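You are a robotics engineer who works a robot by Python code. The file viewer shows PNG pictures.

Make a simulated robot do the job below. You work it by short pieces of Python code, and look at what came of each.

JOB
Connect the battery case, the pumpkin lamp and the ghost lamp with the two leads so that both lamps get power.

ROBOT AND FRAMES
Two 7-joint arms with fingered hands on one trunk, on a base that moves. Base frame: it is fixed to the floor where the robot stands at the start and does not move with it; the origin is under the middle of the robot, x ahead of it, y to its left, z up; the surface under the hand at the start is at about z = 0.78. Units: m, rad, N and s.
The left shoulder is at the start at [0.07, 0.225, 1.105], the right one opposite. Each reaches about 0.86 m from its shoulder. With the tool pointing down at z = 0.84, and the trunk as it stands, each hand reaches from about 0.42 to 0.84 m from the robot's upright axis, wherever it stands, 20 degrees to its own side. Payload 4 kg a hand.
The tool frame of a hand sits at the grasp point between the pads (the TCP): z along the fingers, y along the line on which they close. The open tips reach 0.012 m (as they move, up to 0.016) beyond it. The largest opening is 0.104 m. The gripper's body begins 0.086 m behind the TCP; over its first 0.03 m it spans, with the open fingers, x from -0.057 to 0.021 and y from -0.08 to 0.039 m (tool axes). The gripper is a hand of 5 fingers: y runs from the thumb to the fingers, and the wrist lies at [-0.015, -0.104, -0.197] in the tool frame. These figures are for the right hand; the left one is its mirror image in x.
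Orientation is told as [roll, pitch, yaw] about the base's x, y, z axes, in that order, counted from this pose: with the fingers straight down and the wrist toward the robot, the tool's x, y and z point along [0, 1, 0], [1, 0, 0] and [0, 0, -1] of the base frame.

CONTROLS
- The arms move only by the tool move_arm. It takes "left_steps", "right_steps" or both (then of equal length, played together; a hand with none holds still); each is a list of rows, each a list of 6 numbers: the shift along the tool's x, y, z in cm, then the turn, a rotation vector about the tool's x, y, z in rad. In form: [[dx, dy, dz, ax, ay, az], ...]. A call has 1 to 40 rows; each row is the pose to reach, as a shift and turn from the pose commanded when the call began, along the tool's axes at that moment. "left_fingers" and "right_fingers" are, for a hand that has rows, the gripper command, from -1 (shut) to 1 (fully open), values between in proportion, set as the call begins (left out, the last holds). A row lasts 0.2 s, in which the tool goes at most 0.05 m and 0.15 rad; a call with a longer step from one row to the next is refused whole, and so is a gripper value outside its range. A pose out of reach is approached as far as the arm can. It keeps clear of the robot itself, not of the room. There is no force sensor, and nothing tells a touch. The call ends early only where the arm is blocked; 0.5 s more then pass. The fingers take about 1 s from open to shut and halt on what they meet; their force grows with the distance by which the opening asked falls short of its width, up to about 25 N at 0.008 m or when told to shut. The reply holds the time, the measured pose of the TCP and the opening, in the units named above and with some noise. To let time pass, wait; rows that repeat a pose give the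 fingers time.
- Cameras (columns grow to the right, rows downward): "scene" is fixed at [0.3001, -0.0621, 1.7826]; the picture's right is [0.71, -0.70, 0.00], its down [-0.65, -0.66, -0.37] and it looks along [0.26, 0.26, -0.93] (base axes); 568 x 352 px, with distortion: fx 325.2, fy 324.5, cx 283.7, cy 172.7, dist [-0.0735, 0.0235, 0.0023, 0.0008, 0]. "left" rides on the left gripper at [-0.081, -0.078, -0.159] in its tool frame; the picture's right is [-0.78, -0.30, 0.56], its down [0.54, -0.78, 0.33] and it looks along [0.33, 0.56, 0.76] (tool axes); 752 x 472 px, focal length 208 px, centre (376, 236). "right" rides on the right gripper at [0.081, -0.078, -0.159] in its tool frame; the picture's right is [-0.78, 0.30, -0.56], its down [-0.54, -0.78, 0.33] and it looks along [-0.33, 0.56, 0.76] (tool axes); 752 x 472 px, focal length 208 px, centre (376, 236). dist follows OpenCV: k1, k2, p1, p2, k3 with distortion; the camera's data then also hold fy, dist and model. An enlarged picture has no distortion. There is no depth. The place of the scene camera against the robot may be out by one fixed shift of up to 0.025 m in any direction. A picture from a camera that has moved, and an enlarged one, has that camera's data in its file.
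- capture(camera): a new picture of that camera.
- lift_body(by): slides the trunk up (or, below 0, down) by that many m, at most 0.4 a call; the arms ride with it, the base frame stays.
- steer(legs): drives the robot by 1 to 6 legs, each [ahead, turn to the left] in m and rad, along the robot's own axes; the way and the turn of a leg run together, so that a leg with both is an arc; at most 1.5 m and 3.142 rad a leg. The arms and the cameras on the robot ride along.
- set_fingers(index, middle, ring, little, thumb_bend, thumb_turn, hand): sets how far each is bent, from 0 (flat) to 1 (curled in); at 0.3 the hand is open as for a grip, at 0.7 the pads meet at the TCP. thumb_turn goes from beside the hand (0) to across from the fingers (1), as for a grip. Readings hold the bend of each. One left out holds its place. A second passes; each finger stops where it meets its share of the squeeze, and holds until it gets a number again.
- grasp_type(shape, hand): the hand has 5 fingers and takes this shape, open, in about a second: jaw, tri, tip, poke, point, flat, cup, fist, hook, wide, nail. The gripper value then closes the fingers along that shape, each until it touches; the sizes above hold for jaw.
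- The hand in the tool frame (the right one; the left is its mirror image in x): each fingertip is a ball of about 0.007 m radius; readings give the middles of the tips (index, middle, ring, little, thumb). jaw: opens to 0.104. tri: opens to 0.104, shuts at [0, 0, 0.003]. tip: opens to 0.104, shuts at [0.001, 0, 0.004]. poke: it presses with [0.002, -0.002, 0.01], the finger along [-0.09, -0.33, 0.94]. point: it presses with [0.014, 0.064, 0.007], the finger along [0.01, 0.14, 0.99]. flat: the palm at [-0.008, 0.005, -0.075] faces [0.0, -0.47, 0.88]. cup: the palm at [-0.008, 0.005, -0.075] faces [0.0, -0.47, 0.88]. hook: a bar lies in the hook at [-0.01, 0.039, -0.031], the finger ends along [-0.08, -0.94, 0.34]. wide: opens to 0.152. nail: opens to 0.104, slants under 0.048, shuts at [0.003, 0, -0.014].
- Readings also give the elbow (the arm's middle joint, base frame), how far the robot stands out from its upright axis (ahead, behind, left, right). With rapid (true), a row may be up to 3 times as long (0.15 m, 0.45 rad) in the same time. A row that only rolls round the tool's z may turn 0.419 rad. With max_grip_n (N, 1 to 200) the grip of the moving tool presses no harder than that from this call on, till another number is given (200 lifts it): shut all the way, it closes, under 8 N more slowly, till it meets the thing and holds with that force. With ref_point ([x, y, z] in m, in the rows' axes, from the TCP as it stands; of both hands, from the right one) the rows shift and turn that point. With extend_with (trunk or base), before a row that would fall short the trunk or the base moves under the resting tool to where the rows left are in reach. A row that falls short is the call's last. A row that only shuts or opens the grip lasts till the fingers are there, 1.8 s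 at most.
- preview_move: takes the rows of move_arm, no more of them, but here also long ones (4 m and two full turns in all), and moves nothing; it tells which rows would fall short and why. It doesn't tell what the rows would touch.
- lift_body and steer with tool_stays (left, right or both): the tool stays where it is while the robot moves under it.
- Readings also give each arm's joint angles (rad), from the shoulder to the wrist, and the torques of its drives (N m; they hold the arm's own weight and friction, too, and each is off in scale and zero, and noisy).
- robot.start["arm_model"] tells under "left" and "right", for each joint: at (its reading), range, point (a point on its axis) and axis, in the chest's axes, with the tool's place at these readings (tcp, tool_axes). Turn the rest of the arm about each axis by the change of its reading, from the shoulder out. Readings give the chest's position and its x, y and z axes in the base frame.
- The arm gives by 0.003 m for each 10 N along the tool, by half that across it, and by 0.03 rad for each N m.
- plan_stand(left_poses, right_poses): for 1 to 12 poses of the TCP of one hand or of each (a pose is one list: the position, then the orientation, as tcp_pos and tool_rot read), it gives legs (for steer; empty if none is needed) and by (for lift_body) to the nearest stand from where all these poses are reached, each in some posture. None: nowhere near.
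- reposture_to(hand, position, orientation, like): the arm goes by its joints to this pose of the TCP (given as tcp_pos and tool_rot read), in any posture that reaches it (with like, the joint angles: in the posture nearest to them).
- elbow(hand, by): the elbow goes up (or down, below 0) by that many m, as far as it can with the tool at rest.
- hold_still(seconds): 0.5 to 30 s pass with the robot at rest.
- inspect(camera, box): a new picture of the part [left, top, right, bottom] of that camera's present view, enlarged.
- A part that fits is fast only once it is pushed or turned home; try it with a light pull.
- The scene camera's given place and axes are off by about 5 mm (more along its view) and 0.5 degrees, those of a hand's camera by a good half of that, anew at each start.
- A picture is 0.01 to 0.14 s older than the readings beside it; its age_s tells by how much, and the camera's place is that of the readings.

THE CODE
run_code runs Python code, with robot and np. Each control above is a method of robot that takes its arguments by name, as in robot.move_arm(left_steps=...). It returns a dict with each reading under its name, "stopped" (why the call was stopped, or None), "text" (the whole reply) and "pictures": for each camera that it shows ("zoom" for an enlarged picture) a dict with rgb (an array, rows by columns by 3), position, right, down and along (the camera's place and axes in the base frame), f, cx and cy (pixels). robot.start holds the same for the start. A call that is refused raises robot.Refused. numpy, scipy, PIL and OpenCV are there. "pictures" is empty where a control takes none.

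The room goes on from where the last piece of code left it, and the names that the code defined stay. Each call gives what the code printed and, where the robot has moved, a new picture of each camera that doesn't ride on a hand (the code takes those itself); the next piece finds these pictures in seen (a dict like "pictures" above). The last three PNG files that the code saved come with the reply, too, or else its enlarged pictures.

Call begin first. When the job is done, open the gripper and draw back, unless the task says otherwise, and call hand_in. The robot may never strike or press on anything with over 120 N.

Request:
begin()

```text
The code runs in /workdir/runs/start0.
clock: 0.0
left_tcp_pos: [0.5103, 0.3267, 1.0692]
left_tool_rot: [0.001, 0.002, 0.0]
left_finger_gap: 0.1037
left_shape: jaw
left_bend: [0.3, 0.3, 0.3, 0.3, 0.3, 0.97]
left_fingertips: [[-0.0058, 0.0588, 0.0029], [0.0104, 0.0589, 0.0035], [0.028, 0.06, -0.0009], [0.0428, 0.057, -0.0188], [-0.0004, -0.0586, 0.0021]]
left_joint angles: [1.11, 0.911, -0.356, 1.955, 1.075, -1.946, 0.562]
left_joint torques: [11.43, 3.42, 5.25, 0.06, -0.45, 0.64, -0.01]
left_elbow: [0.2645, 0.4817, 1.0278]
right_tcp_pos: [0.5794, -0.157, 1.1343]
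right_tool_rot: [0.001, 0.002, 0.0]
right_finger_gap: 0.1037
right_shape: jaw
right_bend: [0.3, 0.3, 0.3, 0.3, 0.3, 0.97]
right_fingertips: [[0.0059, 0.0578, 0.0029], [-0.0116, 0.0591, 0.0038], [-0.0277, 0.0598, 0.0003], [-0.0431, 0.058, -0.0195], [-0.0001, -0.0588, 0.0016]]
right_joint angles: [1.693, 0.581, -1.012, 1.635, -1.998, 1.827, -2.265]
right_joint torques: [18.09, -0.84, 7.01, -0.28, -0.45, -0.57, 0.07]
right_elbow: [0.3525, -0.393, 1.1509]
trunk travel left (down, up): [-0.6, 0.34]
robot x, y, heading: [0.0005, 0.001, 0.004]
stands out: [0.655, 0.27, 0.563, 0.471]
chest position: [-0.0002, 0.0001, 1.1053]
chest axes: [[1.0, 0.0, -0.0002], [0.0, 1.0, -0.0001], [0.0002, 0.0001, 1.0]]
at 0 s; pictures: scene
```

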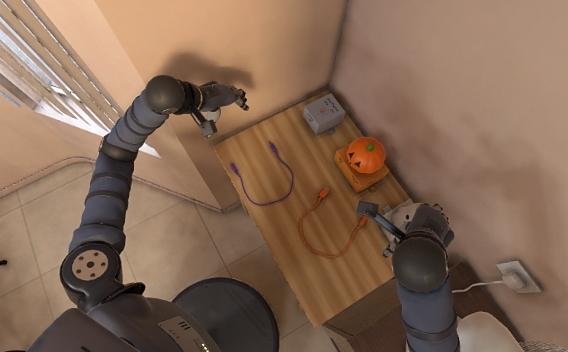

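```python
from PIL import Image
import cv2
print(robot.start.keys())
def save(p,name,scale=1):
    im=Image.fromarray(np.asarray(p['rgb']).astype(np.uint8))
    if scale!=1: im=im.resize((int(im.width*scale),int(im.height*scale)),Image.LANCZOS)
    im.save(name)
r=robot.inspect(camera='scene',box=[200,70,460,330])
print({k:v for k,v in r['pictures']['zoom'].items() if k!='rgb'}, r['pictures']['zoom']['rgb'].shape)
save(r['pictures']['zoom'],'z0.png')
for c in ['left','right']:
    r=robot.capture(camera=c); p=r['pictures'][c]; save(p,c+'.png',1.5)
    print({k:v for k,v in p.items() if k!='rgb'})
```

```text
dict_keys(['stopped', 'text', 'clock', 'left_tcp_pos', 'left_tool_rot', 'left_finger_gap', 'left_shape', 'left_bend', 'left_fingertips', 'left_joint angles', 'left_joint torques', 'left_elbow', 'right_tcp_pos', 'right_tool_rot', 'right_finger_gap', 'right_shape', 'right_bend', 'right_fingertips', 'right_joint angles', 'right_joint torques', 'right_elbow', 'trunk travel left (down, up)', 'robot x, y, heading', 'stands out', 'chest position', 'chest axes', 'pictures', 'arm_model'])
{'position': array([ 0.3001, -0.0621,  1.7826]), 'right': array([ 0.7113, -0.7029,  0.    ]), 'down': array([-0.6534, -0.6613, -0.3684]), 'along': array([ 0.2589,  0.262 , -0.9297]), 'f': 425.4, 'cx': 220.9, 'cy': 138.7, 'age_s': 0.116} (351, 568, 3)
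{'position': array([0.4333, 0.2434, 1.2295]), 'right': array([-0.296 , -0.7766, -0.556 ]), 'down': array([-0.7775,  0.534 , -0.3321]), 'along': array([ 0.5548,  0.334 , -0.762 ]), 'f': 207.9, 'cx': 376.0, 'cy': 236.0, 'age_s': 0.125}
{'position': array([ 0.5011, -0.0761,  1.2941]), 'right': array([ 0.2966, -0.776 ,  0.5566]), 'down': array([-0.777 , -0.535 , -0.3318]), 'along': array([ 0.5553, -0.3341, -0.7616]), 'f': 207.9, 'cx': 376.0, 'cy': 236.0, 'age_s': 0.126}
at 0 s; pictures: z0.png, left.png, right.png
```

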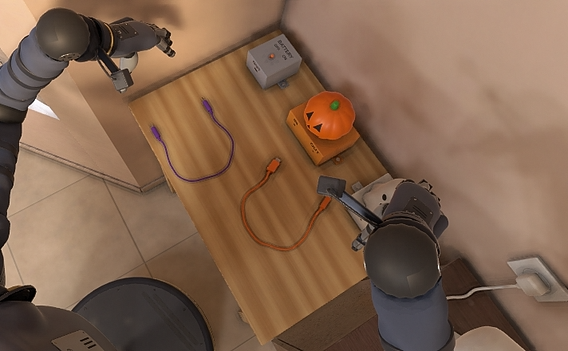

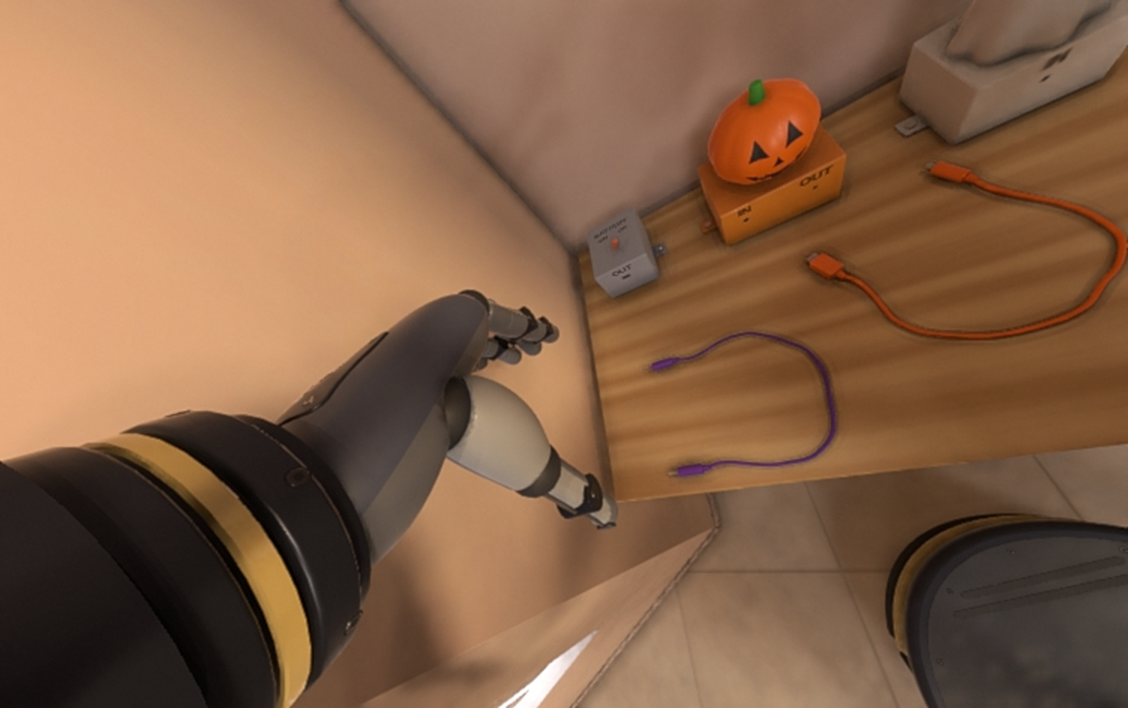

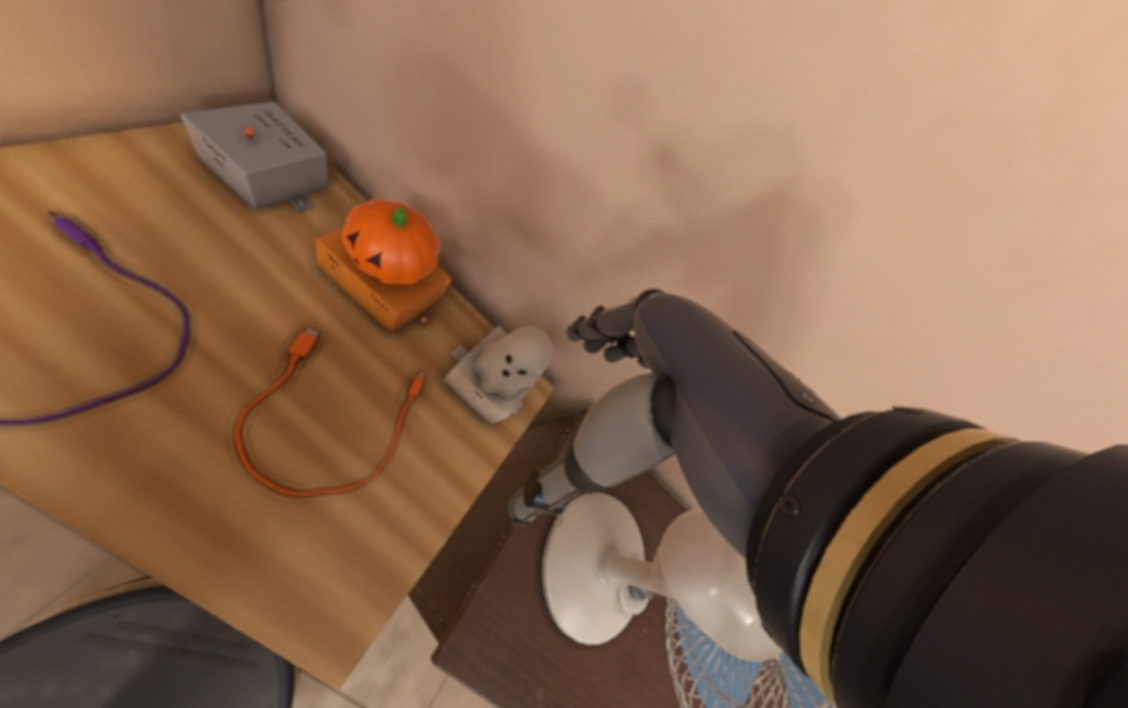

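```python
def zoom(cam,box,name=None):
    r=robot.inspect(camera=cam,box=box); p=r['pictures']['zoom']
    if name: save(p,name)
    return p
a=zoom('left',[380,120,480,210],'a.png')
b=zoom('left',[460,90,580,180],'b.png')
c=zoom('left',[590,0,752,130],'c.png')
print(a['rgb'].shape)
```

```text
(472, 752, 3)
at 0 s; pictures: a.png, b.png, c.png
```

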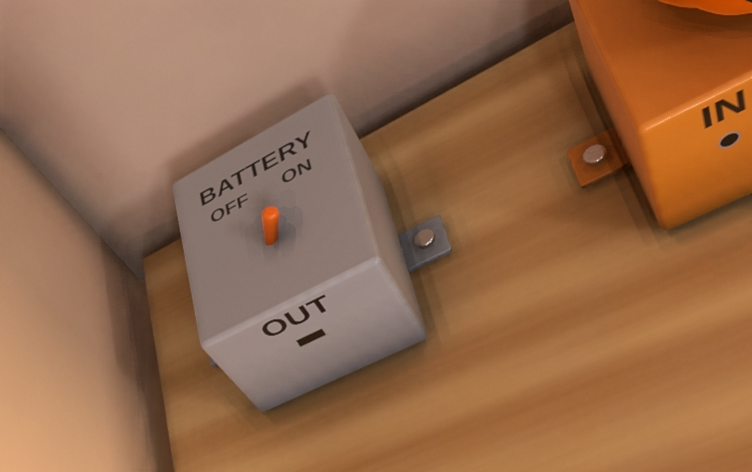

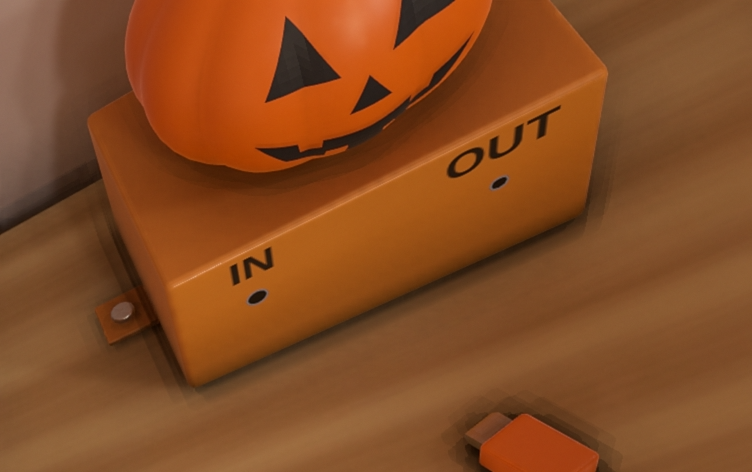

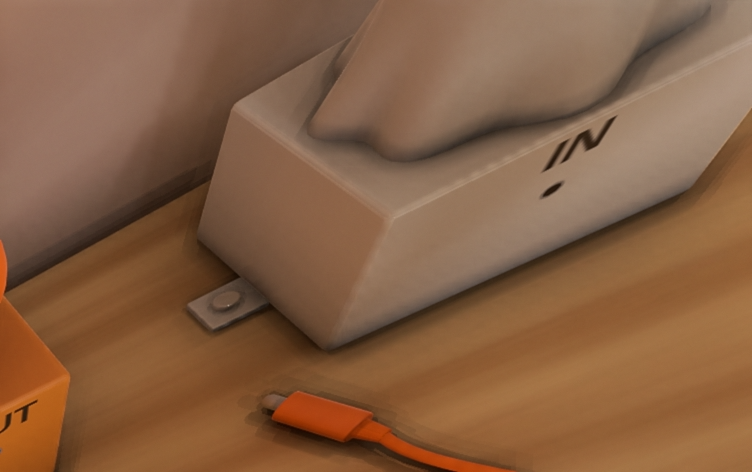

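```python
a=zoom('left',[410,220,510,330],'a.png')
b=zoom('left',[520,90,680,200],'b.png')
c=zoom('scene',[290,80,400,200],'c.png')
print(robot.start['arm_model'])
```

```text
{'left': {'at': [1.1102, 0.91159, -0.35675, 1.95494, 1.07512, -1.94569, 0.5613], 'range': [[-1.15192, 2.96706], [-0.40143, 2.56563], [-2.56563, 2.56563], [0.03491, 2.51327], [-2.86234, 2.86234], [-2.00713, 2.00713], [-3.00197, 3.00197]], 'point': [[0.0698, 0.1549, 0.0001], [0.0698, 0.2249, 0.0001], [0.1241, 0.3032, -0.0268], [0.2641, 0.4815, -0.0754], [0.3199, 0.4455, 0.001], [0.4063, 0.3412, 0.1626], [0.4394, 0.3412, 0.1186]], 'axis': [[0.0, -1.0, -0.0001], [0.4443, -0.0001, 0.8959], [-0.5487, -0.7905, 0.2721], [0.5084, -0.5739, -0.6421], [-0.4097, 0.4946, -0.7665], [-0.4245, -0.8471, -0.3197], [-0.6014, -0.0002, 0.799]], 'slides': [False, False, False, False, False, False, False], 'tcp': [0.5106, 0.3262, -0.0347], 'tool_axes': [[-0.001, 1.0, -0.0004], [1.0, 0.001, -0.0006], [-0.0006, -0.0004, -1.0]]}, 'right': {'at': [1.69384, 0.58067, -1.01177, 1.6359, -1.99875, 1.82753, -2.26561], 'range': [[-1.15192, 2.96706], [-0.40143, 2.56563], [-2.56563, 2.56563], [0.03491, 2.51327], [-2.86234, 2.86234], [-2.00713, 2.00713], [-3.00197, 3.00197]], 'point': [[0.0698, -0.1551, 0.0001], [0.0698, -0.2251, 0.0001], [0.1519, -0.2794, 0.0102], [0.3515, -0.3919, 0.0456], [0.4025, -0.3282, 0.1055], [0.4745, -0.1716, 0.2269], [0.5076, -0.1716, 0.1829]], 'axis': [[0.0, -1.0, -0.0001], [0.1229, 0.0001, -0.9924], [0.8298, -0.5485, 0.1027], [-0.3929, -0.4435, 0.8056], [0.3415, 0.743, 0.5756], [-0.6138, 0.6401, -0.4621], [0.6017, 0.0005, -0.7987]], 'slides': [False, False, False, False, False, False, False], 'tcp': [0.5789, -0.1565, 0.0296], 'tool_axes': [[-0.0004, 1.0, 0.0003], [1.0, 0.0004, -0.0001], [-0.0001, 0.0003,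 -1.0]]}}
at 0 s; pictures: a.png, b.png, c.png
```

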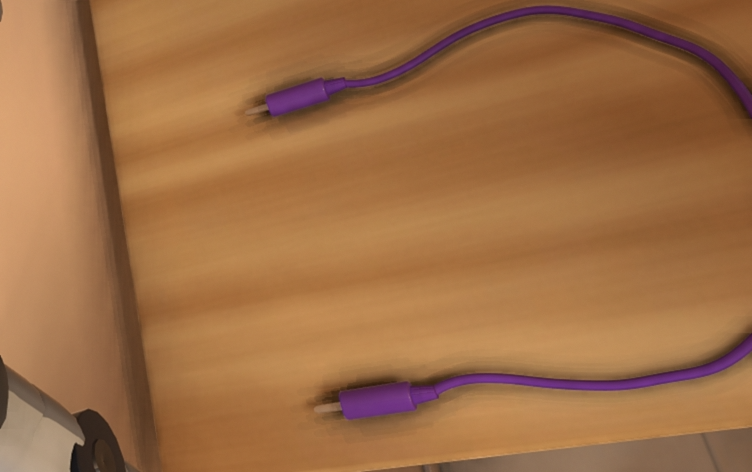

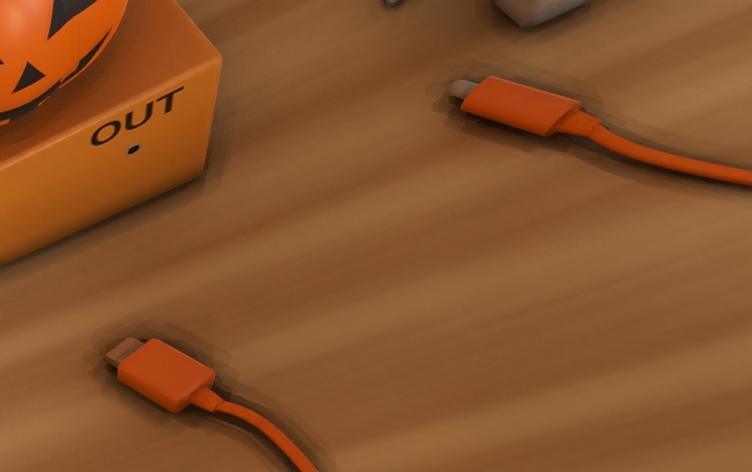

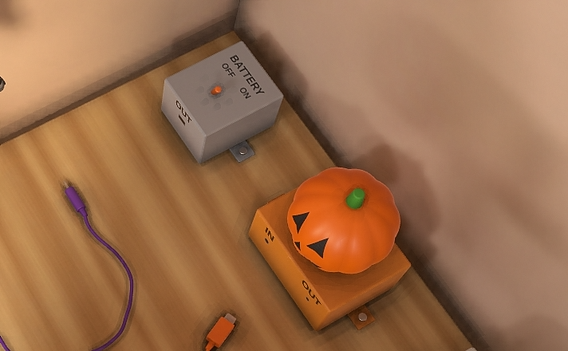

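```python
from scipy.spatial.transform import Rotation as Rot
np.set_printoptions(precision=4,suppress=True,linewidth=150)
def ray(p,u,v):
    d=np.array(p['right'])*(u-p['cx'])/p['f']+np.array(p['down'])*(v-p['cy'])/p['f']+np.array(p['along'])
    return np.array(p['position'],float),d/np.linalg.norm(d)
def onz(p,u,v,z):
    o,d=ray(p,u,v); return o+d*(z-o[2])/d[2]
def proj(p,X):
    q=np.array(X)-p['position']; z=q@p['along']
    return np.array([p['cx']+p['f']*(q@p['right'])/z,p['cy']+p['f']*(q@p['down'])/z])
def tri(rays):
    A=np.zeros((3,3));b=np.zeros(3)
    for o,d in rays:
        M=np.eye(3)-np.outer(d,d);A+=M;b+=M@o
    X=np.linalg.solve(A,b)
    return X,[float(np.linalg.norm(np.cross(X-o,d))) for o,d in rays]
L0=robot.capture(camera='left')['pictures']['left']; R0=robot.capture(camera='right')['pictures']['right']
pts={'usb tip':((810,259),(313,331)),'barrel tip':((925,168),(423,374)),'purple1 tip':((645,369),(50,212)),'switch':((615,241),(249,131)),'stem':((756,85),(400,213)),
'pump front right bottom':((840,192),(391,331)),'batt front right bottom':((660,276),(256,208))}
for k,(l,r_) in pts.items():
    print(k,tri([ray(L0,l[0]/1.5,l[1]/1.5),ray(R0,r_[0]/1.5,r_[1]/1.5)]))
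for k,l in {'corner far left':(578,252),'corner near left':(617,500),'purple2':(668,472)}.items(): print(k,onz(L0,l[0]/1.5,l[1]/1.5,0.78))
for k,l in {'near right':(342,688),'far right':(554,388),'ghost fl':(444,380),'ghost fr':(492,423)}.items(): print(k,onz(R0,l[0]/1.5,l[1]/1.5,0.78))
a=zoom('right',[110,55,230,150],'a.png')
b=zoom('right',[265,205,385,295],'b.png')
```

```text
usb tip (array([0.6604, 0.0652, 0.7851]), [0.0013181774246442228, 0.0013181774246442551])
barrel tip (array([ 0.6849, -0.0849,  0.7808]), [0.00042673736554738495, 0.0004267373655475359])
purple1 tip (array([0.6419, 0.3182, 0.7886]), [0.0018324241115113468, 0.0018324241115110277])
switch (array([0.8191, 0.2498, 0.8697]), [0.0009199268808225833, 0.0009199268808224762])
stem (array([0.7811, 0.0417, 0.9568]), [2.4987212201111005e-05, 2.498721220101339e-05])
pump front right bottom (array([ 0.7152, -0.0112,  0.7929]), [0.0005795771169984601, 0.0005795771169984227])
batt front right bottom (array([0.7757, 0.2233, 0.7872]), [2.7051020080432457e-05, 2.705102008029857e-05])
corner far left [0.9606 0.3259 0.78  ]
corner near left [0.4957 0.4442 0.78  ]
purple2 [0.5011 0.3595 0.78  ]
near right [ 0.3353 -0.1966  0.78  ]
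far right [ 0.7917 -0.3078  0.78  ]
ghost fl [ 0.6939 -0.1171  0.78  ]
ghost fr [ 0.6691 -0.2219  0.78  ]
at 0 s; pictures: a.png, b.png
```

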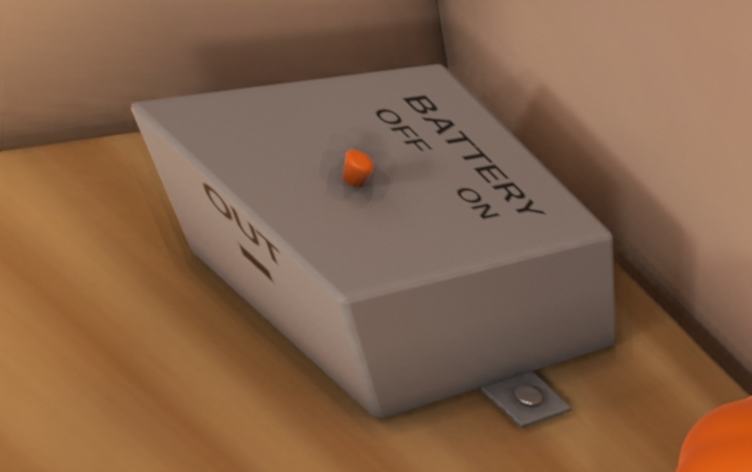

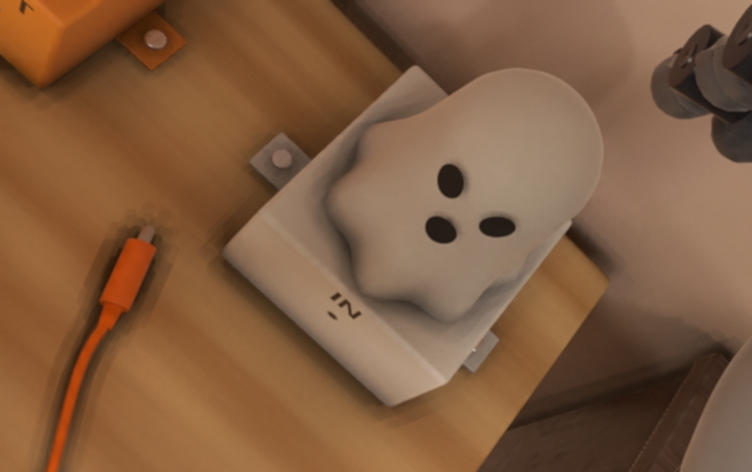

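```python
def ortho(p,x0,x1,y0,y1,z,res=0.001,grid=0.05):
    xs=np.arange(x1,x0,-res); ys=np.arange(y1,y0,-res)
    X,Y=np.meshgrid(xs,ys,indexing='ij')
    Q=np.stack([X,Y,np.full_like(X,z)],-1)-p['position']
    zz=Q@p['along']; U=p['cx']+p['f']*(Q@p['right'])/zz; V=p['cy']+p['f']*(Q@p['down'])/zz
    U[zz<=0]=-10
    im=cv2.remap(np.asarray(p['rgb']).astype(np.uint8),U.astype(np.float32),V.astype(np.float32),cv2.INTER_CUBIC)
    if grid:
        ov=im.copy()
        for x in np.arange(np.ceil(x0/grid)*grid,x1,grid):
            r=int(round((x1-x)/res)); cv2.line(ov,(0,r),(im.shape[1],r),(0,255,255),1); cv2.putText(im,'%.3f'%x,(2,r-2),0,0.4,(255,255,255),1);cv2.putText(ov,'%.3f'%x,(2,r-2),0,0.4,(255,255,255),1)
        for y in np.arange(np.ceil(y0/grid)*grid,y1,grid):
            c=int(round((y1-y)/res)); cv2.line(ov,(c,0),(c,im.shape[0]),(0,255,255),1); cv2.putText(im,'%.3f'%y,(c+2,12),0,0.4,(255,255,255),1);cv2.putText(ov,'%.3f'%y,(c+2,12),0,0.4,(255,255,255),1)
        im=cv2.addWeighted(im,0.75,ov,0.25,0)
    return im
Image.fromarray(ortho(L0,0.25,1.0,-0.4,0.55,0.785)).save('a.png')
Image.fromarray(ortho(R0,0.25,1.0,-0.4,0.55,0.785)).save('b.png')
Lb=zoom('left',[380,120,480,210]);Lp=zoom('left',[460,90,580,180]);Lg=zoom('left',[590,0,752,130])
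Rb=zoom('right',[110,55,230,150]);Rg=zoom('right',[265,205,385,295]);Rp=zoom('right',[195,125,315,225],'c.png')
for k,(l,r_) in {'b tfl':((203,344),(131,104)),'b tfr':((378,259),(345,302)),'b tbr':((333,94),(613,234)),'b tbl':((173,184),(444,64)),'b bfr':((426,339),(380,417)),'b bfl':((262,409),(192,252)),'usb':((311,338),(256,264)),'screw':((424,237),(528,396)),'lever top':((271,212),(358,160))}.items():
    print(k,tri([ray(Lb,*l),ray(Rb,*r_)]))
for k,(l,r_) in {'g in':((552,190),(332,315)),'g screw':((226,301),(282,158)),'g bfl':((328,349),(222,254))}.items():
    print(k,tri([ray(Lg,*l),ray(Rg,*r_)]))
```

```text
b tfl (array([0.7951, 0.3071, 0.8534]), [0.001451844832096053, 0.0014518448320959706])
b tfr (array([0.776 , 0.2241, 0.8501]), [0.0010331775841204928, 0.0010331775841203967])
b tbr (array([0.8783, 0.1973, 0.8519]), [0.0004200835846519627, 0.00042008358465193035])
b tbl (array([0.8999, 0.2818, 0.8527]), [0.0005443916205340398, 0.0005443916205342121])
b bfr (array([0.7773, 0.2249, 0.7839]), [0.00017844112448141185, 0.00017844112448133626])
b bfl (array([0.7959, 0.3075, 0.7876]), [0.0021578977575165245, 0.0021578977575164794])
usb (array([0.7845, 0.2667, 0.8242]), [0.001167897236105622, 0.0011678972361052978])
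screw (array([0.824 , 0.1982, 0.7904]), [0.0008562250909659854, 0.0008562250909658139])
lever top (array([0.8196, 0.2495, 0.8699]), [0.0008723343796103995, 0.0008723343796102892])
g in (array([ 0.6765, -0.1679,  0.8213]), [0.0015606316412015572, 0.0015606316412017252])
g screw (array([ 0.7465, -0.1165,  0.7867]), [0.0016511344682434426, 0.0016511344682436713])
g bfl (array([ 0.691 , -0.1164,  0.7834]), [0.0009311578503851516, 0.0009311578503852546])
at 0 s; pictures: a.png, b.png, c.png
```

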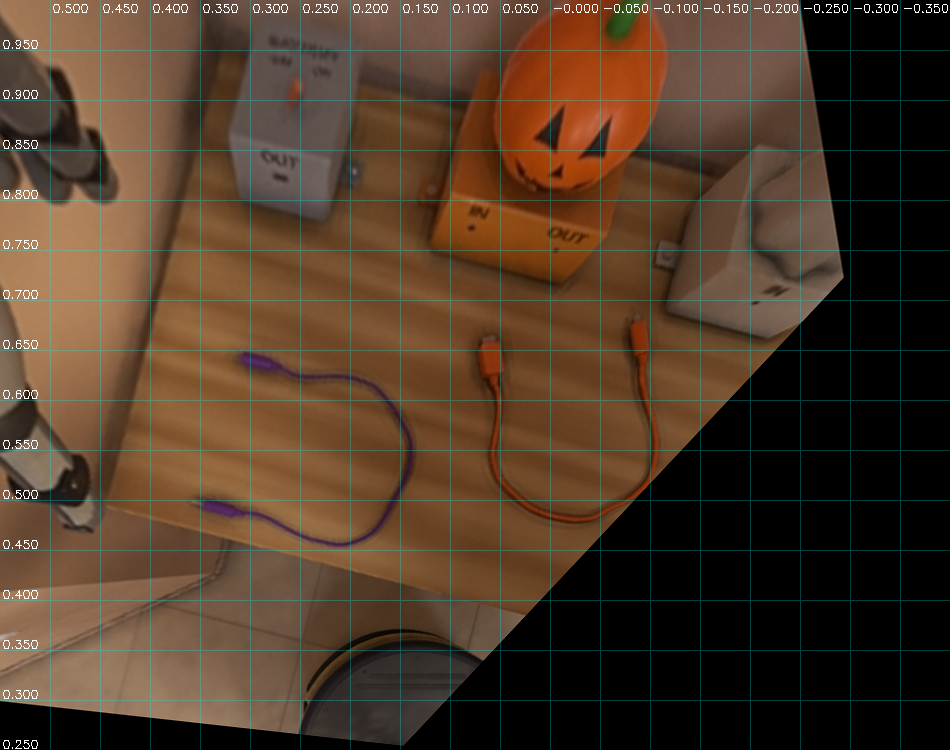

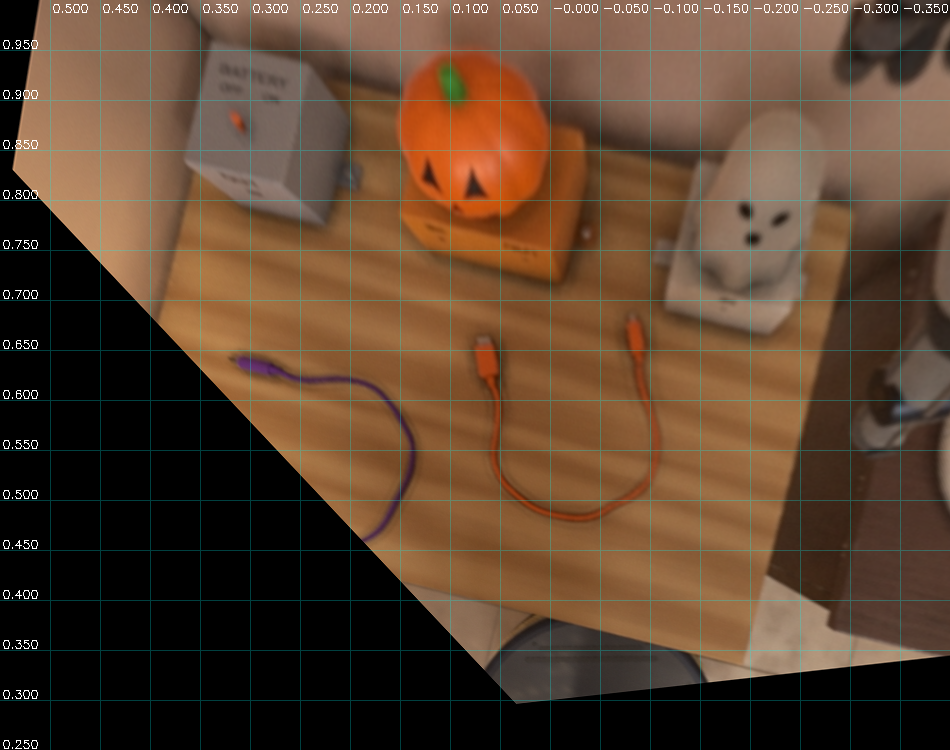

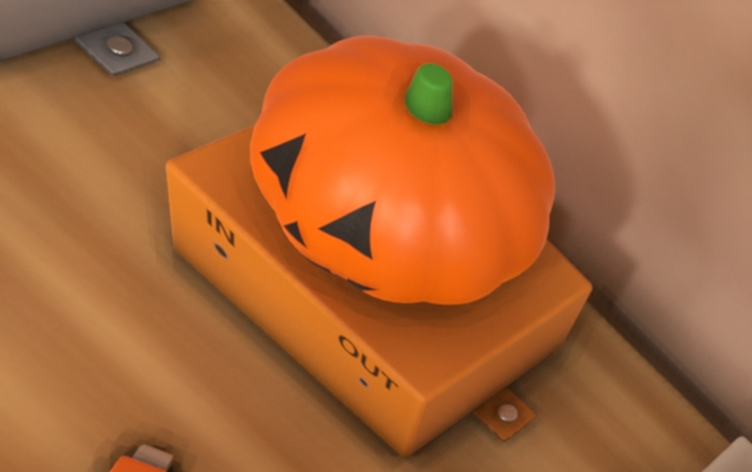

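```python
for k,l in {'wall corner floor':(718,527),'wall under':(710,495),'wall2':(580,703)}.items(): print(k,onz(L0,l[0]/1.5,l[1]/1.5,0.0))
for k,(l,r_) in {'p in':((257,297),(221,251)),'p out':((499,183),(363,382)),'tfl':((174,285),(166,162)),'tfr':((608,72),(413,397)),'bfr':((585,217),(405,456)),'bfl':((194,386),(174,249)),'eye top':((287,17),(305,134))}.items():
    print(k,tri([ray(Lp,*l),ray(Rp,*r_)]))
for sh in ['tip','tri','nail']:
    r=robot.grasp_type(shape=sh,hand='right')
    print(sh,'open',r['right_bend'],r['right_fingertips'],r['right_finger_gap'])
    for g in [-0.3,-0.6,-0.8,-1]:
        r=robot.move_arm(right_steps=[[0]*6]*3,right_fingers=g)
        print(g,r['right_bend'],r['right_fingertips'],r['right_finger_gap'],r['right_tcp_pos'],r['right_tool_rot'])
    p=zoom('right',[300,160,480,330],sh+'.png')
print(r['text'])
```

```text
wall corner floor [0.4104 0.4919 0.    ]
wall under [0.5011 0.4656 0.    ]
wall2 [0.0836 1.1868 0.    ]
p in (array([0.7415, 0.0933, 0.8233]), [8.98713364425139e-05, 8.987133644251367e-05])
p out (array([0.722 , 0.0163, 0.823 ]), [0.00045400547236100556, 0.0004540054723610386])
tfl (array([0.7473, 0.1196, 0.8531]), [0.0005356622741033652, 0.0005356622741032267])
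tfr (array([ 0.7125, -0.0087,  0.8547]), [0.00112516121678459, 0.0011251612167845412])
bfr (array([ 0.7169, -0.0123,  0.7824]), [0.0018261270543615225, 0.0018261270543617142])
bfl (array([0.7493, 0.1203, 0.7858]), [0.0005809450518658254, 0.0005809450518657594])
eye top (array([0.7492, 0.067 , 0.9257]), [0.00016510607996116856, 0.00016510607996128587])
tip open [0.31, 0.9, 0.92, 0.92, 0.3, 0.97] [[0.0009, 0.0582, 0.0022], [-0.0086, -0.0041, -0.0431], [-0.0251, -0.0075, -0.0502], [-0.0374, -0.0093, -0.056], [-0.0001, -0.0588, 0.0016]] 0.1031
-0.3 [0.55, 0.93, 0.95, 0.96, 0.57, 1.0] [[0.0003, 0.0246, 0.0039], [-0.0077, -0.0035, -0.0469], [-0.025, -0.0068, -0.0545], [-0.0357, -0.0077, -0.0614], [0.0001, -0.0257, 0.0024]] 0.0341 [0.5794, -0.157, 1.1343] [0.001, 0.002, 0.0]
-0.6 [0.62, 0.93, 0.95, 0.96, 0.62, 1.0] [[0.0006, 0.0169, 0.0036], [-0.0077, -0.0035, -0.0469], [-0.0252, -0.0067, -0.0556], [-0.0367, -0.007, -0.0621], [-0.0003, -0.0172, 0.0026]] 0.0211 [0.5794, -0.157, 1.1343] [0.001, 0.002, 0.0]
-0.8 [0.66, 0.94, 0.95, 0.97, 0.67, 1.0] [[0.0011, 0.0109, 0.0035], [-0.0097, -0.0051, -0.0472], [-0.0252, -0.0067, -0.0556], [-0.0351, -0.0078, -0.0621], [-0.0001, -0.0114, 0.0029]] 0.008 [0.5794, -0.157, 1.1343] [0.001, 0.002, 0.0]
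-1 [0.7, 0.97, 0.99, 1.0, 0.7, 1.0] [[0.0028, 0.003, 0.0037], [-0.0089, -0.0042, -0.0539], [-0.0242, -0.0065, -0.062], [-0.0353, -0.0077, -0.0679], [-0.0051, -0.0022, 0.0024]] 0.0 [0.5794, -0.157, 1.1343] [0.001, 0.002, 0.0]
tri open [0.33, 0.32, 0.96, 0.97, 0.33, 0.98] [[0.0077, 0.0546, 0.0032], [-0.0079, 0.056, 0.0039], [-0.0248, -0.0072, -0.0566], [-0.0368, -0.0085, -0.0634], [-0.0002, -0.0523, 0.0036]] 0.0973
-0.3 [0.56, 0.56, 0.95, 0.96, 0.57, 1.0] [[0.0088, 0.025, 0.0045], [-0.0092, 0.0249, 0.0039], [-0.0248, -0.0066, -0.0552], [-0.0365, -0.0084, -0.0606], [0.0003, -0.0262, 0.0033]] 0.0345 [0.5794, -0.157, 1.1343] [0.001, 0.002, 0.0]
-0.6 [0.62, 0.62, 0.95, 0.96, 0.62, 1.0] [[0.0093, 0.0167, 0.004], [-0.0085, 0.0174, 0.0047], [-0.0247, -0.0078, -0.0561], [-0.0371, -0.0089, -0.0619], [-0.0003, -0.0177, 0.0026]] 0.0191 [0.5794, -0.157, 1.1343] [0.001, 0.002, 0.0]
-0.8 [0.66, 0.66, 0.95, 0.96, 0.66, 1.0] [[0.0091, 0.0118, 0.0043], [-0.0094, 0.0121, 0.0038], [-0.025, -0.0071, -0.0551], [-0.0357, -0.0077, -0.0624], [-0.0002, -0.0131, 0.0032]] 0.0106 [0.5794, -0.157, 1.1343] [0.001, 0.002, 0.0]
-1 [0.71, 0.71, 0.98, 0.99, 0.7, 1.0] [[0.0076, 0.0047, 0.0038], [-0.0091, 0.0016, 0.0033], [-0.0247, -0.0069, -0.0597], [-0.0365, -0.0089, -0.0649], [-0.001, 0.0, 0.0016]] 0.0001 [0.5794, -0.157, 1.1343] [0.001, 0.002, 0.0]
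nail open [0.33, 0.92, 0.96, 0.97, 0.32, 0.98] [[0.0028, 0.0539, 0.0042], [-0.0095, -0.0048, -0.0459], [-0.0243, -0.0072, -0.0569], [-0.0363, -0.0081, -0.0624], [0.0005, -0.0524, 0.003]] 0.0958
-0.3 [0.66, 0.93, 0.95, 0.96, 0.46, 1.0] [[0.0021, 0.026, -0.0133], [-0.0086, -0.0032, -0.0476], [-0.0247, -0.0066, -0.055], [-0.0376, -0.0079, -0.062], [0.0021, -0.0259, -0.0154]] 0.0368 [0.5794, -0.157, 1.1343] [0.001, 0.002, 0.0]
-0.6 [0.72, 0.93, 0.95, 0.96, 0.5, 1.0] [[0.0029, 0.018, -0.0134], [-0.0096, -0.0039, -0.0466], [-0.0247, -0.0066, -0.055], [-0.0358, -0.0095, -0.0613], [0.0018, -0.0185, -0.0151]] 0.0198 [0.5794, -0.157, 1.1343] [0.001, 0.002, 0.0]
-0.8 [0.74, 0.93, 0.95, 0.96, 0.5, 1.0] [[0.0034, 0.0113, -0.0139], [-0.0096, -0.0039, -0.0466], [-0.0247, -0.0066, -0.055], [-0.0367, -0.0074, -0.062], [0.0029, -0.0134, -0.0156]] 0.0093 [0.5794, -0.157, 1.1343] [0.001, 0.002, 0.0]
-1 [0.77, 0.96, 0.98, 1.0, 0.51, 1.0] [[0.0039, 0.0033, -0.014], [-0.0079, -0.0044, -0.053], [-0.0254, -0.0073, -0.0604], [-0.0362, -0.0084, -0.0657], [0.0022, -0.0061, -0.0152]] 0.0001 [0.5794, -0.157, 1.1343] [0.001, 0.002, 0.0]
clock: 22.1
left_tcp_pos: [0.5103, 0.3267, 1.0692]
left_tool_rot: [0.001, 0.002, 0.0]
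left_finger_gap: 0.1037
left_shape: jaw
left_bend: [0.3, 0.3, 0.3, 0.3, 0.3, 0.97]
left_fingertips: [[-0.0058, 0.0588, 0.0029], [0.0104, 0.0589, 0.0035], [0.028, 0.06, -0.0009], [0.0428, 0.057, -0.0188], [-0.0004, -0.0586, 0.0021]]
left_joint angles: [1.11, 0.911, -0.356, 1.955, 1.075, -1.946, 0.562]
left_joint torques: [11.48, 3.5, 5.17, 0.07, -0.44, 0.64, -0.01]
left_elbow: [0.2641, 0.4812, 1.0281]
right_tcp_pos: [0.5794, -0.157, 1.1343]
right_tool_rot: [0.001, 0.002, 0.0]
right_finger_gap: 0.0001
right_shape: nail
right_bend: [0.77, 0.96, 0.98, 1.0, 0.51, 1.0]
right_fingertips: [[0.0039, 0.0033, -0.014], [-0.0079, -0.0044, -0.053], [-0.0254, -0.0073, -0.0604], [-0.0362, -0.0084, -0.0657], [0.0022, -0.0061, -0.0152]]
right_joint angles: [1.693, 0.581, -1.012, 1.635, -1.998, 1.827, -2.265]
right_joint torques: [18.13, -0.82, 6.96, -0.09, -0.43, -0.48, 0.12]
right_elbow: [0.3529, -0.3924, 1.1525]
right joints allow a turn about the tool's z of: [1.92, -0.698]
trunk travel left (down, up): [-0.6, 0.34]
robot x, y, heading: [0.0005, 0.001, 0.004]
stands out: [0.628, 0.27, 0.563, 0.471]
chest position: [-0.0002, 0.0, 1.1053]
chest axes: [[1.0, 0.0, -0.0002], [0.0, 1.0, -0.0001], [0.0002, 0.0001, 1.0]]
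at 22 s; pictures: scene, tip.png, tri.png, nail.png
```

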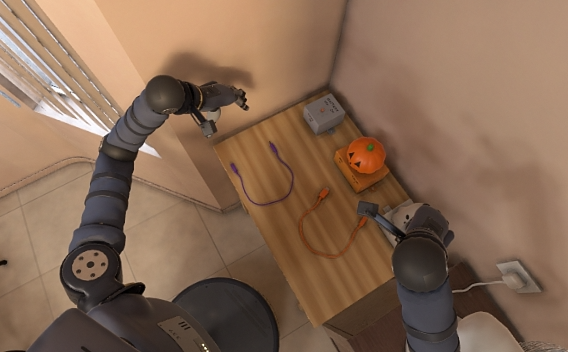

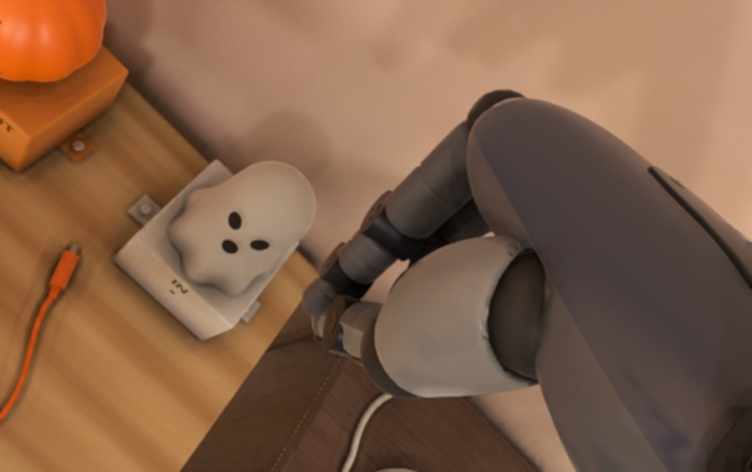

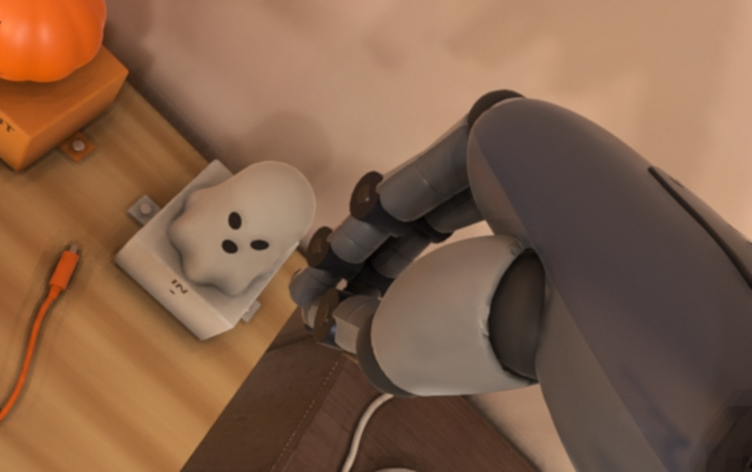

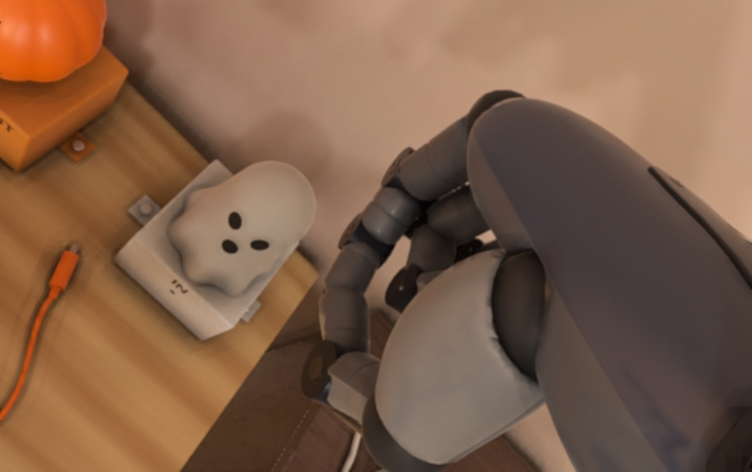

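```python
import time
from scipy.optimize import least_squares
RZ0=np.array([[0,1,0],[1,0,0],[0,0,-1.]])
def rpy2R(rpy): return Rot.from_euler('xyz',rpy).as_matrix()@RZ0
def R2rpy(R): return Rot.from_matrix(R@RZ0.T).as_euler('xyz')
AM=robot.start['arm_model']
def fk(h,q,chest=np.array([0,0,1.1053]),CR=np.eye(3)):
    m=AM[h];R=np.eye(3);t=np.zeros(3);P=[]
    for i in range(7):
        p=np.array(m['point'][i]);a=np.array(m['axis'][i]);a=a/np.linalg.norm(a)
        P.append(CR@(R@p+t)+chest)
        Ri=Rot.from_rotvec(a*(q[i]-m['at'][i])).as_matrix()
        t=R@(p-Ri@p)+t;R=R@Ri
    T=np.array(m['tool_axes']).T
    return CR@(R@np.array(m['tcp'])+t)+chest,CR@R@T,np.array(P)
def ik(h,p,R,q0,chest=np.array([0,0,1.1053]),CR=np.eye(3),w=0.003,mar=0.05):
    rg=np.array(AM[h]['range']);lo=rg[:,0]+mar;hi=rg[:,1]-mar
    q0=np.clip(q0,lo+1e-3,hi-1e-3)
    def f(q):
        pp,RR,_=fk(h,q,chest,CR)
        return np.r_[(pp-p)*3,Rot.from_matrix(RR@R.T).as_rotvec(),w*(q-q0)]
    s=least_squares(f,q0,bounds=(lo,hi),max_nfev=60)
    return s.x,np.linalg.norm(s.fun[:6])
th=np.radians(-14.0)
U=np.array([np.cos(th),np.sin(th),0]);V=np.array([-np.sin(th),np.cos(th),0]);Z=np.array([0,0,1.])
S={'usb':np.array([0.7845,0.2667,0.8235]),'pin':np.array([0.7415,0.0933,0.8233]),'pout':np.array([0.722,0.0163,0.823]),'gin':np.array([0.6765,-0.1679,0.8225])}
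def graspR(h,d,opt,tilt):
    # d: plug direction (horizontal); opt B: index side to the tip; A: little-finger side to the tip
    z=-Z*np.cos(tilt)+d*np.sin(tilt); fw=d*np.cos(tilt)+Z*np.sin(tilt)
    sg=(1 if h=='right' else -1)*(1 if opt=='B' else -1)
    x=sg*fw; y=np.cross(z,x)
    return np.stack([x,y,z],1)
rng=np.random.default_rng(0)
t0=time.time()
for h,opt,tl,ks in [('left','B',0.15,['usb','pin','gin']),('right','B',0.15,['pout','gin']),('right','A',0.7,['usb'])]:
    for k in ks:
        R=graspR(h,U,opt,tl);p=S[k]-0.02*U
        print(h,opt,k,R2rpy(R))
        rg=np.array(AM[h]['range'])
        for i in range(5):
            q0=np.array(AM[h]['at']) if i==0 else rng.uniform(rg[:,0],rg[:,1])
            q,e=ik(h,p,R,q0)
            if e<0.003: print('   ',i,q.round(2),round(e,4),'elbow',fk(h,q)[2][3].round(2),'wrist',fk(h,q)[2][5].round(2))
print(time.time()-t0)
```

```text
left B usb [-0.15    0.      1.3265]
    0 [ 1.31  0.09 -0.94  0.41  0.27 -1.44  1.67] 0.0002 elbow [0.39 0.24 1.03] wrist [0.7  0.18 1.02]
    1 [ 1.59  0.05 -2.52  0.41  1.78 -1.18  1.83] 0.0001 elbow [0.4  0.23 1.1 ] wrist [0.7  0.18 1.02]
    2 [ 1.32  0.1  -1.01  0.41 -2.81  1.43 -1.46] 0.0001 elbow [0.39 0.24 1.03] wrist [0.7  0.18 1.02]
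    3 [ 1.36 -0.26  1.22  0.41 -1.82 -1.17  1.39] 0.0003 elbow [0.39 0.16 1.04] wrist [0.7  0.18 1.02]
left B pin [-0.15    0.      1.3265]
    0 [ 1.27 -0.15 -0.95  0.51  0.18 -1.67  1.89] 0.0001 elbow [0.38 0.16 1.02] wrist [0.65 0.01 1.02]
    3 [ 1.38 -0.11 -1.41  0.51 -2.48  1.61 -1.14] 0.0001 elbow [0.39 0.17 1.05] wrist [0.65 0.01 1.02]
    4 [ 1.42 -0.11 -1.59  0.51 -2.29  1.58 -1.1 ] 0.0001 elbow [0.39 0.17 1.06] wrist [0.65 0.01 1.02]
left B gin [-0.15    0.      1.3265]
right B pout [ 0.15    0.     -1.8151]
right B gin [ 0.15    0.     -1.8151]
    0 [ 1.36  0.1  -1.43  0.83 -2.3   1.96 -0.65] 0.0 elbow [ 0.39 -0.24  1.04] wrist [ 0.64 -0.05  1.02]
    3 [ 1.59  0.06 -2.03  0.83  1.44 -1.73  2.61] 0.0001 elbow [ 0.4  -0.23  1.1 ] wrist [ 0.64 -0.05  1.02]
    4 [ 1.   -0.35  0.08  0.82  2.19  1.92 -1.3 ] 0.0 elbow [ 0.34 -0.11  0.95] wrist [ 0.64 -0.05  1.02]
right A usb [-0.7     0.      1.3265]
3.082002878189087
at 22 s; pictures: none, as the robot has not moved
```

```python
def T2B(u,v,z): return u*U+v*V+z*Z
def B2T(X): X=np.asarray(X); return np.array([X@U,X@V,X[2]])
for k in S: print(k,B2T(S[k]))
def dirT(a): return U*np.cos(a)+V*np.sin(a)
def gR(h,yaw=0,lean=0,tilt=0):
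    d=dirT(yaw); R=graspR(h,d,'B',tilt)
    return Rot.from_rotvec(-d*lean).as_matrix()@R   # lean>0: hand leans to the left
def stand(u,v,hd,zc=1.1053): return T2B(u,v,zc),Rot.from_euler('z',th+hd).as_matrix()
tests=[('left','usb',S['usb']-0.02*U,gR('left')),('left','usb-back',S['usb']-0.08*U,gR('left')),('left','pin',S['pin']-0.02*U,gR('left',0,0.5)),
('left','pick usb',np.array([0.635,0.062,0.795]),gR('left',0.33)),('left','pick barrel',np.array([0.66,-0.087,0.795]),gR('left',0.3)),
('right','pout',S['pout']-0.02*U,gR('right',0,-0.5)),('right','gin',S['gin']-0.02*U,gR('right',0,-0.5)),
('right','pick p1',np.array([0.637,0.29,0.795]),gR('right',1.57)),('right','pick p2',np.array([0.49,0.33,0.795]),gR('right',1.57))]
for st in [(0,0,0.244),(0.06,0,0),(0.06,0,-0.3),(0.06,-0.1,-0.3),(0.06,0.15,0),(0.06,0.1,0.3)]:
    ch,CR=stand(*st);print('stand',st)
    for h,k,p,R in tests:
        q,e=ik(h,p,R,np.array(AM[h]['at']),ch,CR)
        P=fk(h,q,ch,CR)[2]
        print('   ',h,k,q.round(2),round(e,3),'elb',B2T(P[3]).round(2),'wr',B2T(P[5]).round(2))
```

```text
usb [0.6967 0.4486 0.8235]
pin [0.6969 0.2699 0.8233]
pout [0.6966 0.1905 0.823 ]
gin [0.697  0.0007 0.8225]
stand (0, 0, 0.244)
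    left usb [ 1.39 -0.04 -0.62  0.13 -0.05 -1.4   1.52] 0.054 elb [0.34 0.29 1.06] wr [0.64 0.34 1.02]
    left usb-back [ 1.18  0.25 -0.88  0.81  0.24 -1.75  1.61] 0.0 elb [0.29 0.37 1.  ] wr [0.6  0.34 1.02]
    left pin [ 1.42 -0.16 -0.44  0.13  0.26 -1.52  1.55] 0.027 elb [0.34 0.25 1.07] wr [0.65 0.27 1.05]
    left pick usb [ 1.15 -0.35 -0.44  0.46 -0.3  -1.96  2.04] 0.005 elb [0.32 0.19 1.  ] wr [0.62 0.11 0.99]
    left pick barrel [ 1.38 -0.35 -1.57  0.49  1.01 -1.82  2.43] 0.237 elb [0.33 0.18 1.05] wr [0.6  0.02 1.01]
    right pout [ 1.46 -0.32 -1.31  0.13 -1.99  1.56 -0.88] 0.067 elb [ 0.39 -0.01  1.08] wr [0.64 0.17 1.05]
    right gin [ 1.22  0.32 -1.02  1.02 -2.2   1.84 -0.79] 0.0 elb [ 0.44 -0.21  1.  ] wr [ 0.66 -0.    1.05]
    right pick p1 [ 1.31 -0.35 -1.57  0.85 -2.47  1.28 -1.57] 0.302 elb [ 0.37 -0.    1.03] wr [0.43 0.3  1.  ]
    right pick p2 [ 1.22 -0.35 -1.57  1.2  -2.56  1.54 -1.36] 0.31 elb [ 0.37 -0.    1.  ] wr [0.31 0.3  0.99]
stand (0.06, 0, 0)
    left usb [ 0.96  0.63 -0.68  1.2   0.26 -1.91  1.64] 0.0 elb [0.36 0.41 0.96] wr [0.66 0.34 1.02]
    left usb-back [ 0.96  0.88 -0.91  1.51  0.57 -1.96  1.88] 0.0 elb [0.32 0.47 0.99] wr [0.6  0.34 1.02]
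    left pin [ 0.99  0.52 -0.67  1.28  0.74 -1.96  1.93] 0.0 elb [0.38 0.38 0.96] wr [0.66 0.27 1.05]
    left pick usb [ 1.45  0.44 -1.74  1.39  1.33 -1.96  2.86] 0.0 elb [0.43 0.35 1.07] wr [0.62 0.11 0.99]
    left pick barrel [ 1.41 -0.09 -1.69  0.7   1.25 -1.96  2.64] 0.0 elb [0.45 0.18 1.05] wr [ 0.68 -0.03  0.99]
    right pout [ 1.45 -0.35 -1.57  0.59 -1.75  1.55 -0.62] 0.133 elb [ 0.43 -0.09  1.07] wr [0.63 0.15 1.05]
    right gin [ 1.22  0.03 -1.09  1.01 -2.23  1.86 -0.76] 0.0 elb [ 0.44 -0.22  1.  ] wr [ 0.66 -0.    1.05]
    right pick p1 [ 1.19 -0.35 -1.57  1.2  -2.61  1.29 -1.53] 0.513 elb [ 0.41 -0.09  0.99] wr [0.44 0.22 0.98]
    right pick p2 [ 0.97 -0.35 -1.58  1.48 -2.81  1.52 -1.44] 0.54 elb [ 0.38 -0.09  0.93] wr [0.33 0.21 0.97]
stand (0.06, 0, -0.3)
    left usb [ 0.51  1.07 -0.31  1.48  0.46 -1.95  1.76] 0.0 elb [0.37 0.44 0.97] wr [0.66 0.34 1.02]
    left usb-back [ 0.17  1.22 -0.13  1.74  0.63 -1.96  1.92] 0.0 elb [0.32 0.48 0.99] wr [0.6  0.34 1.02]
    left pin [ 0.64  0.96 -0.38  1.58  0.93 -1.96  2.06] 0.0 elb [0.4  0.41 0.96] wr [0.66 0.27 1.05]
    left pick usb [ 1.42  0.92 -1.71  1.68  1.35 -1.96  2.95] 0.034 elb [0.47 0.37 1.07] wr [0.63 0.12 0.99]
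    left pick barrel [ 1.46  0.46 -1.75  1.23  1.43 -1.96  2.95] 0.0 elb [0.52 0.23 1.07] wr [ 0.68 -0.03  0.99]
    right pout [ 1.42 -0.35 -1.57  0.96 -1.81  1.43 -0.55] 0.41 elb [ 0.39 -0.2   1.06] wr [0.57 0.05 1.04]
    right gin [ 1.45 -0.35 -1.57  0.63 -1.79  1.56 -0.88] 0.07 elb [ 0.39 -0.2   1.07] wr [ 0.64 -0.02  1.05]
    right pick p1 [ 0.97 -0.35 -1.58  1.4  -2.81  1.18 -1.67] 0.77 elb [ 0.34 -0.18  0.93] wr [0.4  0.12 0.95]
    right pick p2 [ 0.87 -0.35 -1.66  1.61 -2.81  1.36 -1.57] 0.747 elb [ 0.32 -0.18  0.91] wr [0.32 0.13 0.95]
stand (0.06, -0.1, -0.3)
    left usb [ 0.47  1.22 -0.33  1.28  0.58 -1.7   1.64] 0.0 elb [0.35 0.37 1.01] wr [0.66 0.34 1.02]
    left usb-back [ 0.08  0.96  0.36  1.55  0.22 -1.89  1.39] 0.0 elb [0.31 0.35 0.92] wr [0.6  0.34 1.02]
    left pin [ 0.47  0.98 -0.06  1.45  0.8  -1.96  1.75] 0.0 elb [0.37 0.32 0.95] wr [0.66 0.27 1.05]
    left pick usb [ 1.28  1.16 -1.55  1.74  1.19 -1.96  2.78] 0.0 elb [0.42 0.33 1.06] wr [0.62 0.11 0.99]
    left pick barrel [ 1.43  0.73 -1.7   1.41  1.33 -1.96  2.86] 0.0 elb [0.5  0.21 1.07] wr [ 0.68 -0.03  0.99]
    right pout [ 1.39 -0.35 -1.57  1.06 -1.84  1.35 -0.45] 0.624 elb [ 0.38 -0.3   1.05] wr [ 0.54 -0.03  1.04]
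    right gin [ 1.44 -0.35 -1.57  0.83 -1.8   1.5  -0.68] 0.236 elb [ 0.39 -0.3   1.06] wr [ 0.6  -0.07  1.05]
    right pick p1 [ 0.95 -0.35 -1.59  1.4  -2.81  1.07 -1.65] 1.026 elb [ 0.34 -0.28  0.93] wr [0.39 0.02 0.94]
    right pick p2 [ 0.83 -0.35 -1.65  1.56 -2.81  1.21 -1.59] 1.0 elb [ 0.31 -0.28  0.9 ] wr [0.32 0.03 0.94]
stand (0.06, 0.15, 0)
    left usb [ 1.3   0.54 -1.37  1.27  0.81 -1.96  2.17] 0.0 elb [0.41 0.53 1.03] wr [0.66 0.34 1.02]
    left usb-back [ 1.39  0.69 -1.56  1.57  1.01 -1.96  2.4 ] 0.0 elb [0.39 0.57 1.06] wr [0.6  0.34 1.02]
    left pin [ 1.09  0.28 -0.88  1.24  0.81 -1.96  2.22] 0.0 elb [0.42 0.45 0.97] wr [0.66 0.27 1.05]
    left pick usb [ 1.47  0.02 -1.8   1.07  1.48 -1.96  2.95] 0.004 elb [0.46 0.36 1.07] wr [0.62 0.11 0.99]
    left pick barrel [ 1.37 -0.35 -1.57  0.53  1.16 -1.96  2.72] 0.158 elb [0.43 0.24 1.05] wr [0.64 0.02 1.  ]
    right pout [ 1.25 -0.08 -1.11  0.88 -2.23  1.82 -0.75] 0.0 elb [ 0.44 -0.03  1.01] wr [0.66 0.19 1.05]
    right gin [ 1.16  0.4  -1.03  1.26 -2.17  1.87 -0.89] 0.0 elb [ 0.42 -0.19  0.99] wr [ 0.66 -0.    1.05]
    right pick p1 [ 1.22 -0.35 -1.57  1.19 -2.57  1.48 -1.57] 0.135 elb [0.41 0.06 1.  ] wr [0.44 0.37 0.99]
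    right pick p2 [ 0.97 -0.35 -1.57  1.57 -2.8   1.81 -1.44] 0.177 elb [0.38 0.06 0.93] wr [0.31 0.36 0.98]
stand (0.06, 0.1, 0.3)
    left usb [ 1.2   0.02 -0.95  0.78  0.23 -1.84  1.74] 0.0 elb [0.36 0.42 1.  ] wr [0.66 0.34 1.02]
    left usb-back [ 0.81 -0.18 -0.24  1.22 -0.64 -1.96  1.29] 0.0 elb [0.32 0.35 0.9 ] wr [0.6  0.34 1.02]
    left pin [ 1.17 -0.15 -0.76  0.77  0.51 -1.84  1.88] 0.0 elb [0.37 0.36 0.99] wr [0.66 0.27 1.05]
    left pick usb [ 1.4  -0.33 -1.72  0.7   1.22 -1.96  2.62] 0.0 elb [0.38 0.3  1.05] wr [0.62 0.11 0.99]
    left pick barrel [ 1.36 -0.35 -1.57  0.84  1.11 -1.91  2.71] 0.331 elb [0.38 0.3  1.04] wr [0.59 0.07 1.01]
    right pout [ 1.14  0.25 -0.98  1.21 -2.22  1.95 -0.54] 0.0 elb [ 0.5  -0.07  0.98] wr [0.66 0.19 1.05]
    right gin [ 1.05  0.78 -0.97  1.57 -2.03  1.89 -0.65] 0.0 elb [ 0.47 -0.24  0.99] wr [ 0.66 -0.    1.05]
    right pick p1 [ 1.25 -0.33 -1.51  0.98 -2.56  1.56 -1.53] 0.0 elb [0.43 0.11 1.01] wr [0.44 0.42 0.99]
    right pick p2 [ 1.14 -0.35 -1.57  1.38 -2.6   1.86 -1.24] 0.061 elb [0.42 0.11 0.98] wr [0.3  0.4  0.99]
at 22 s; pictures: none, as the robot has not moved
```

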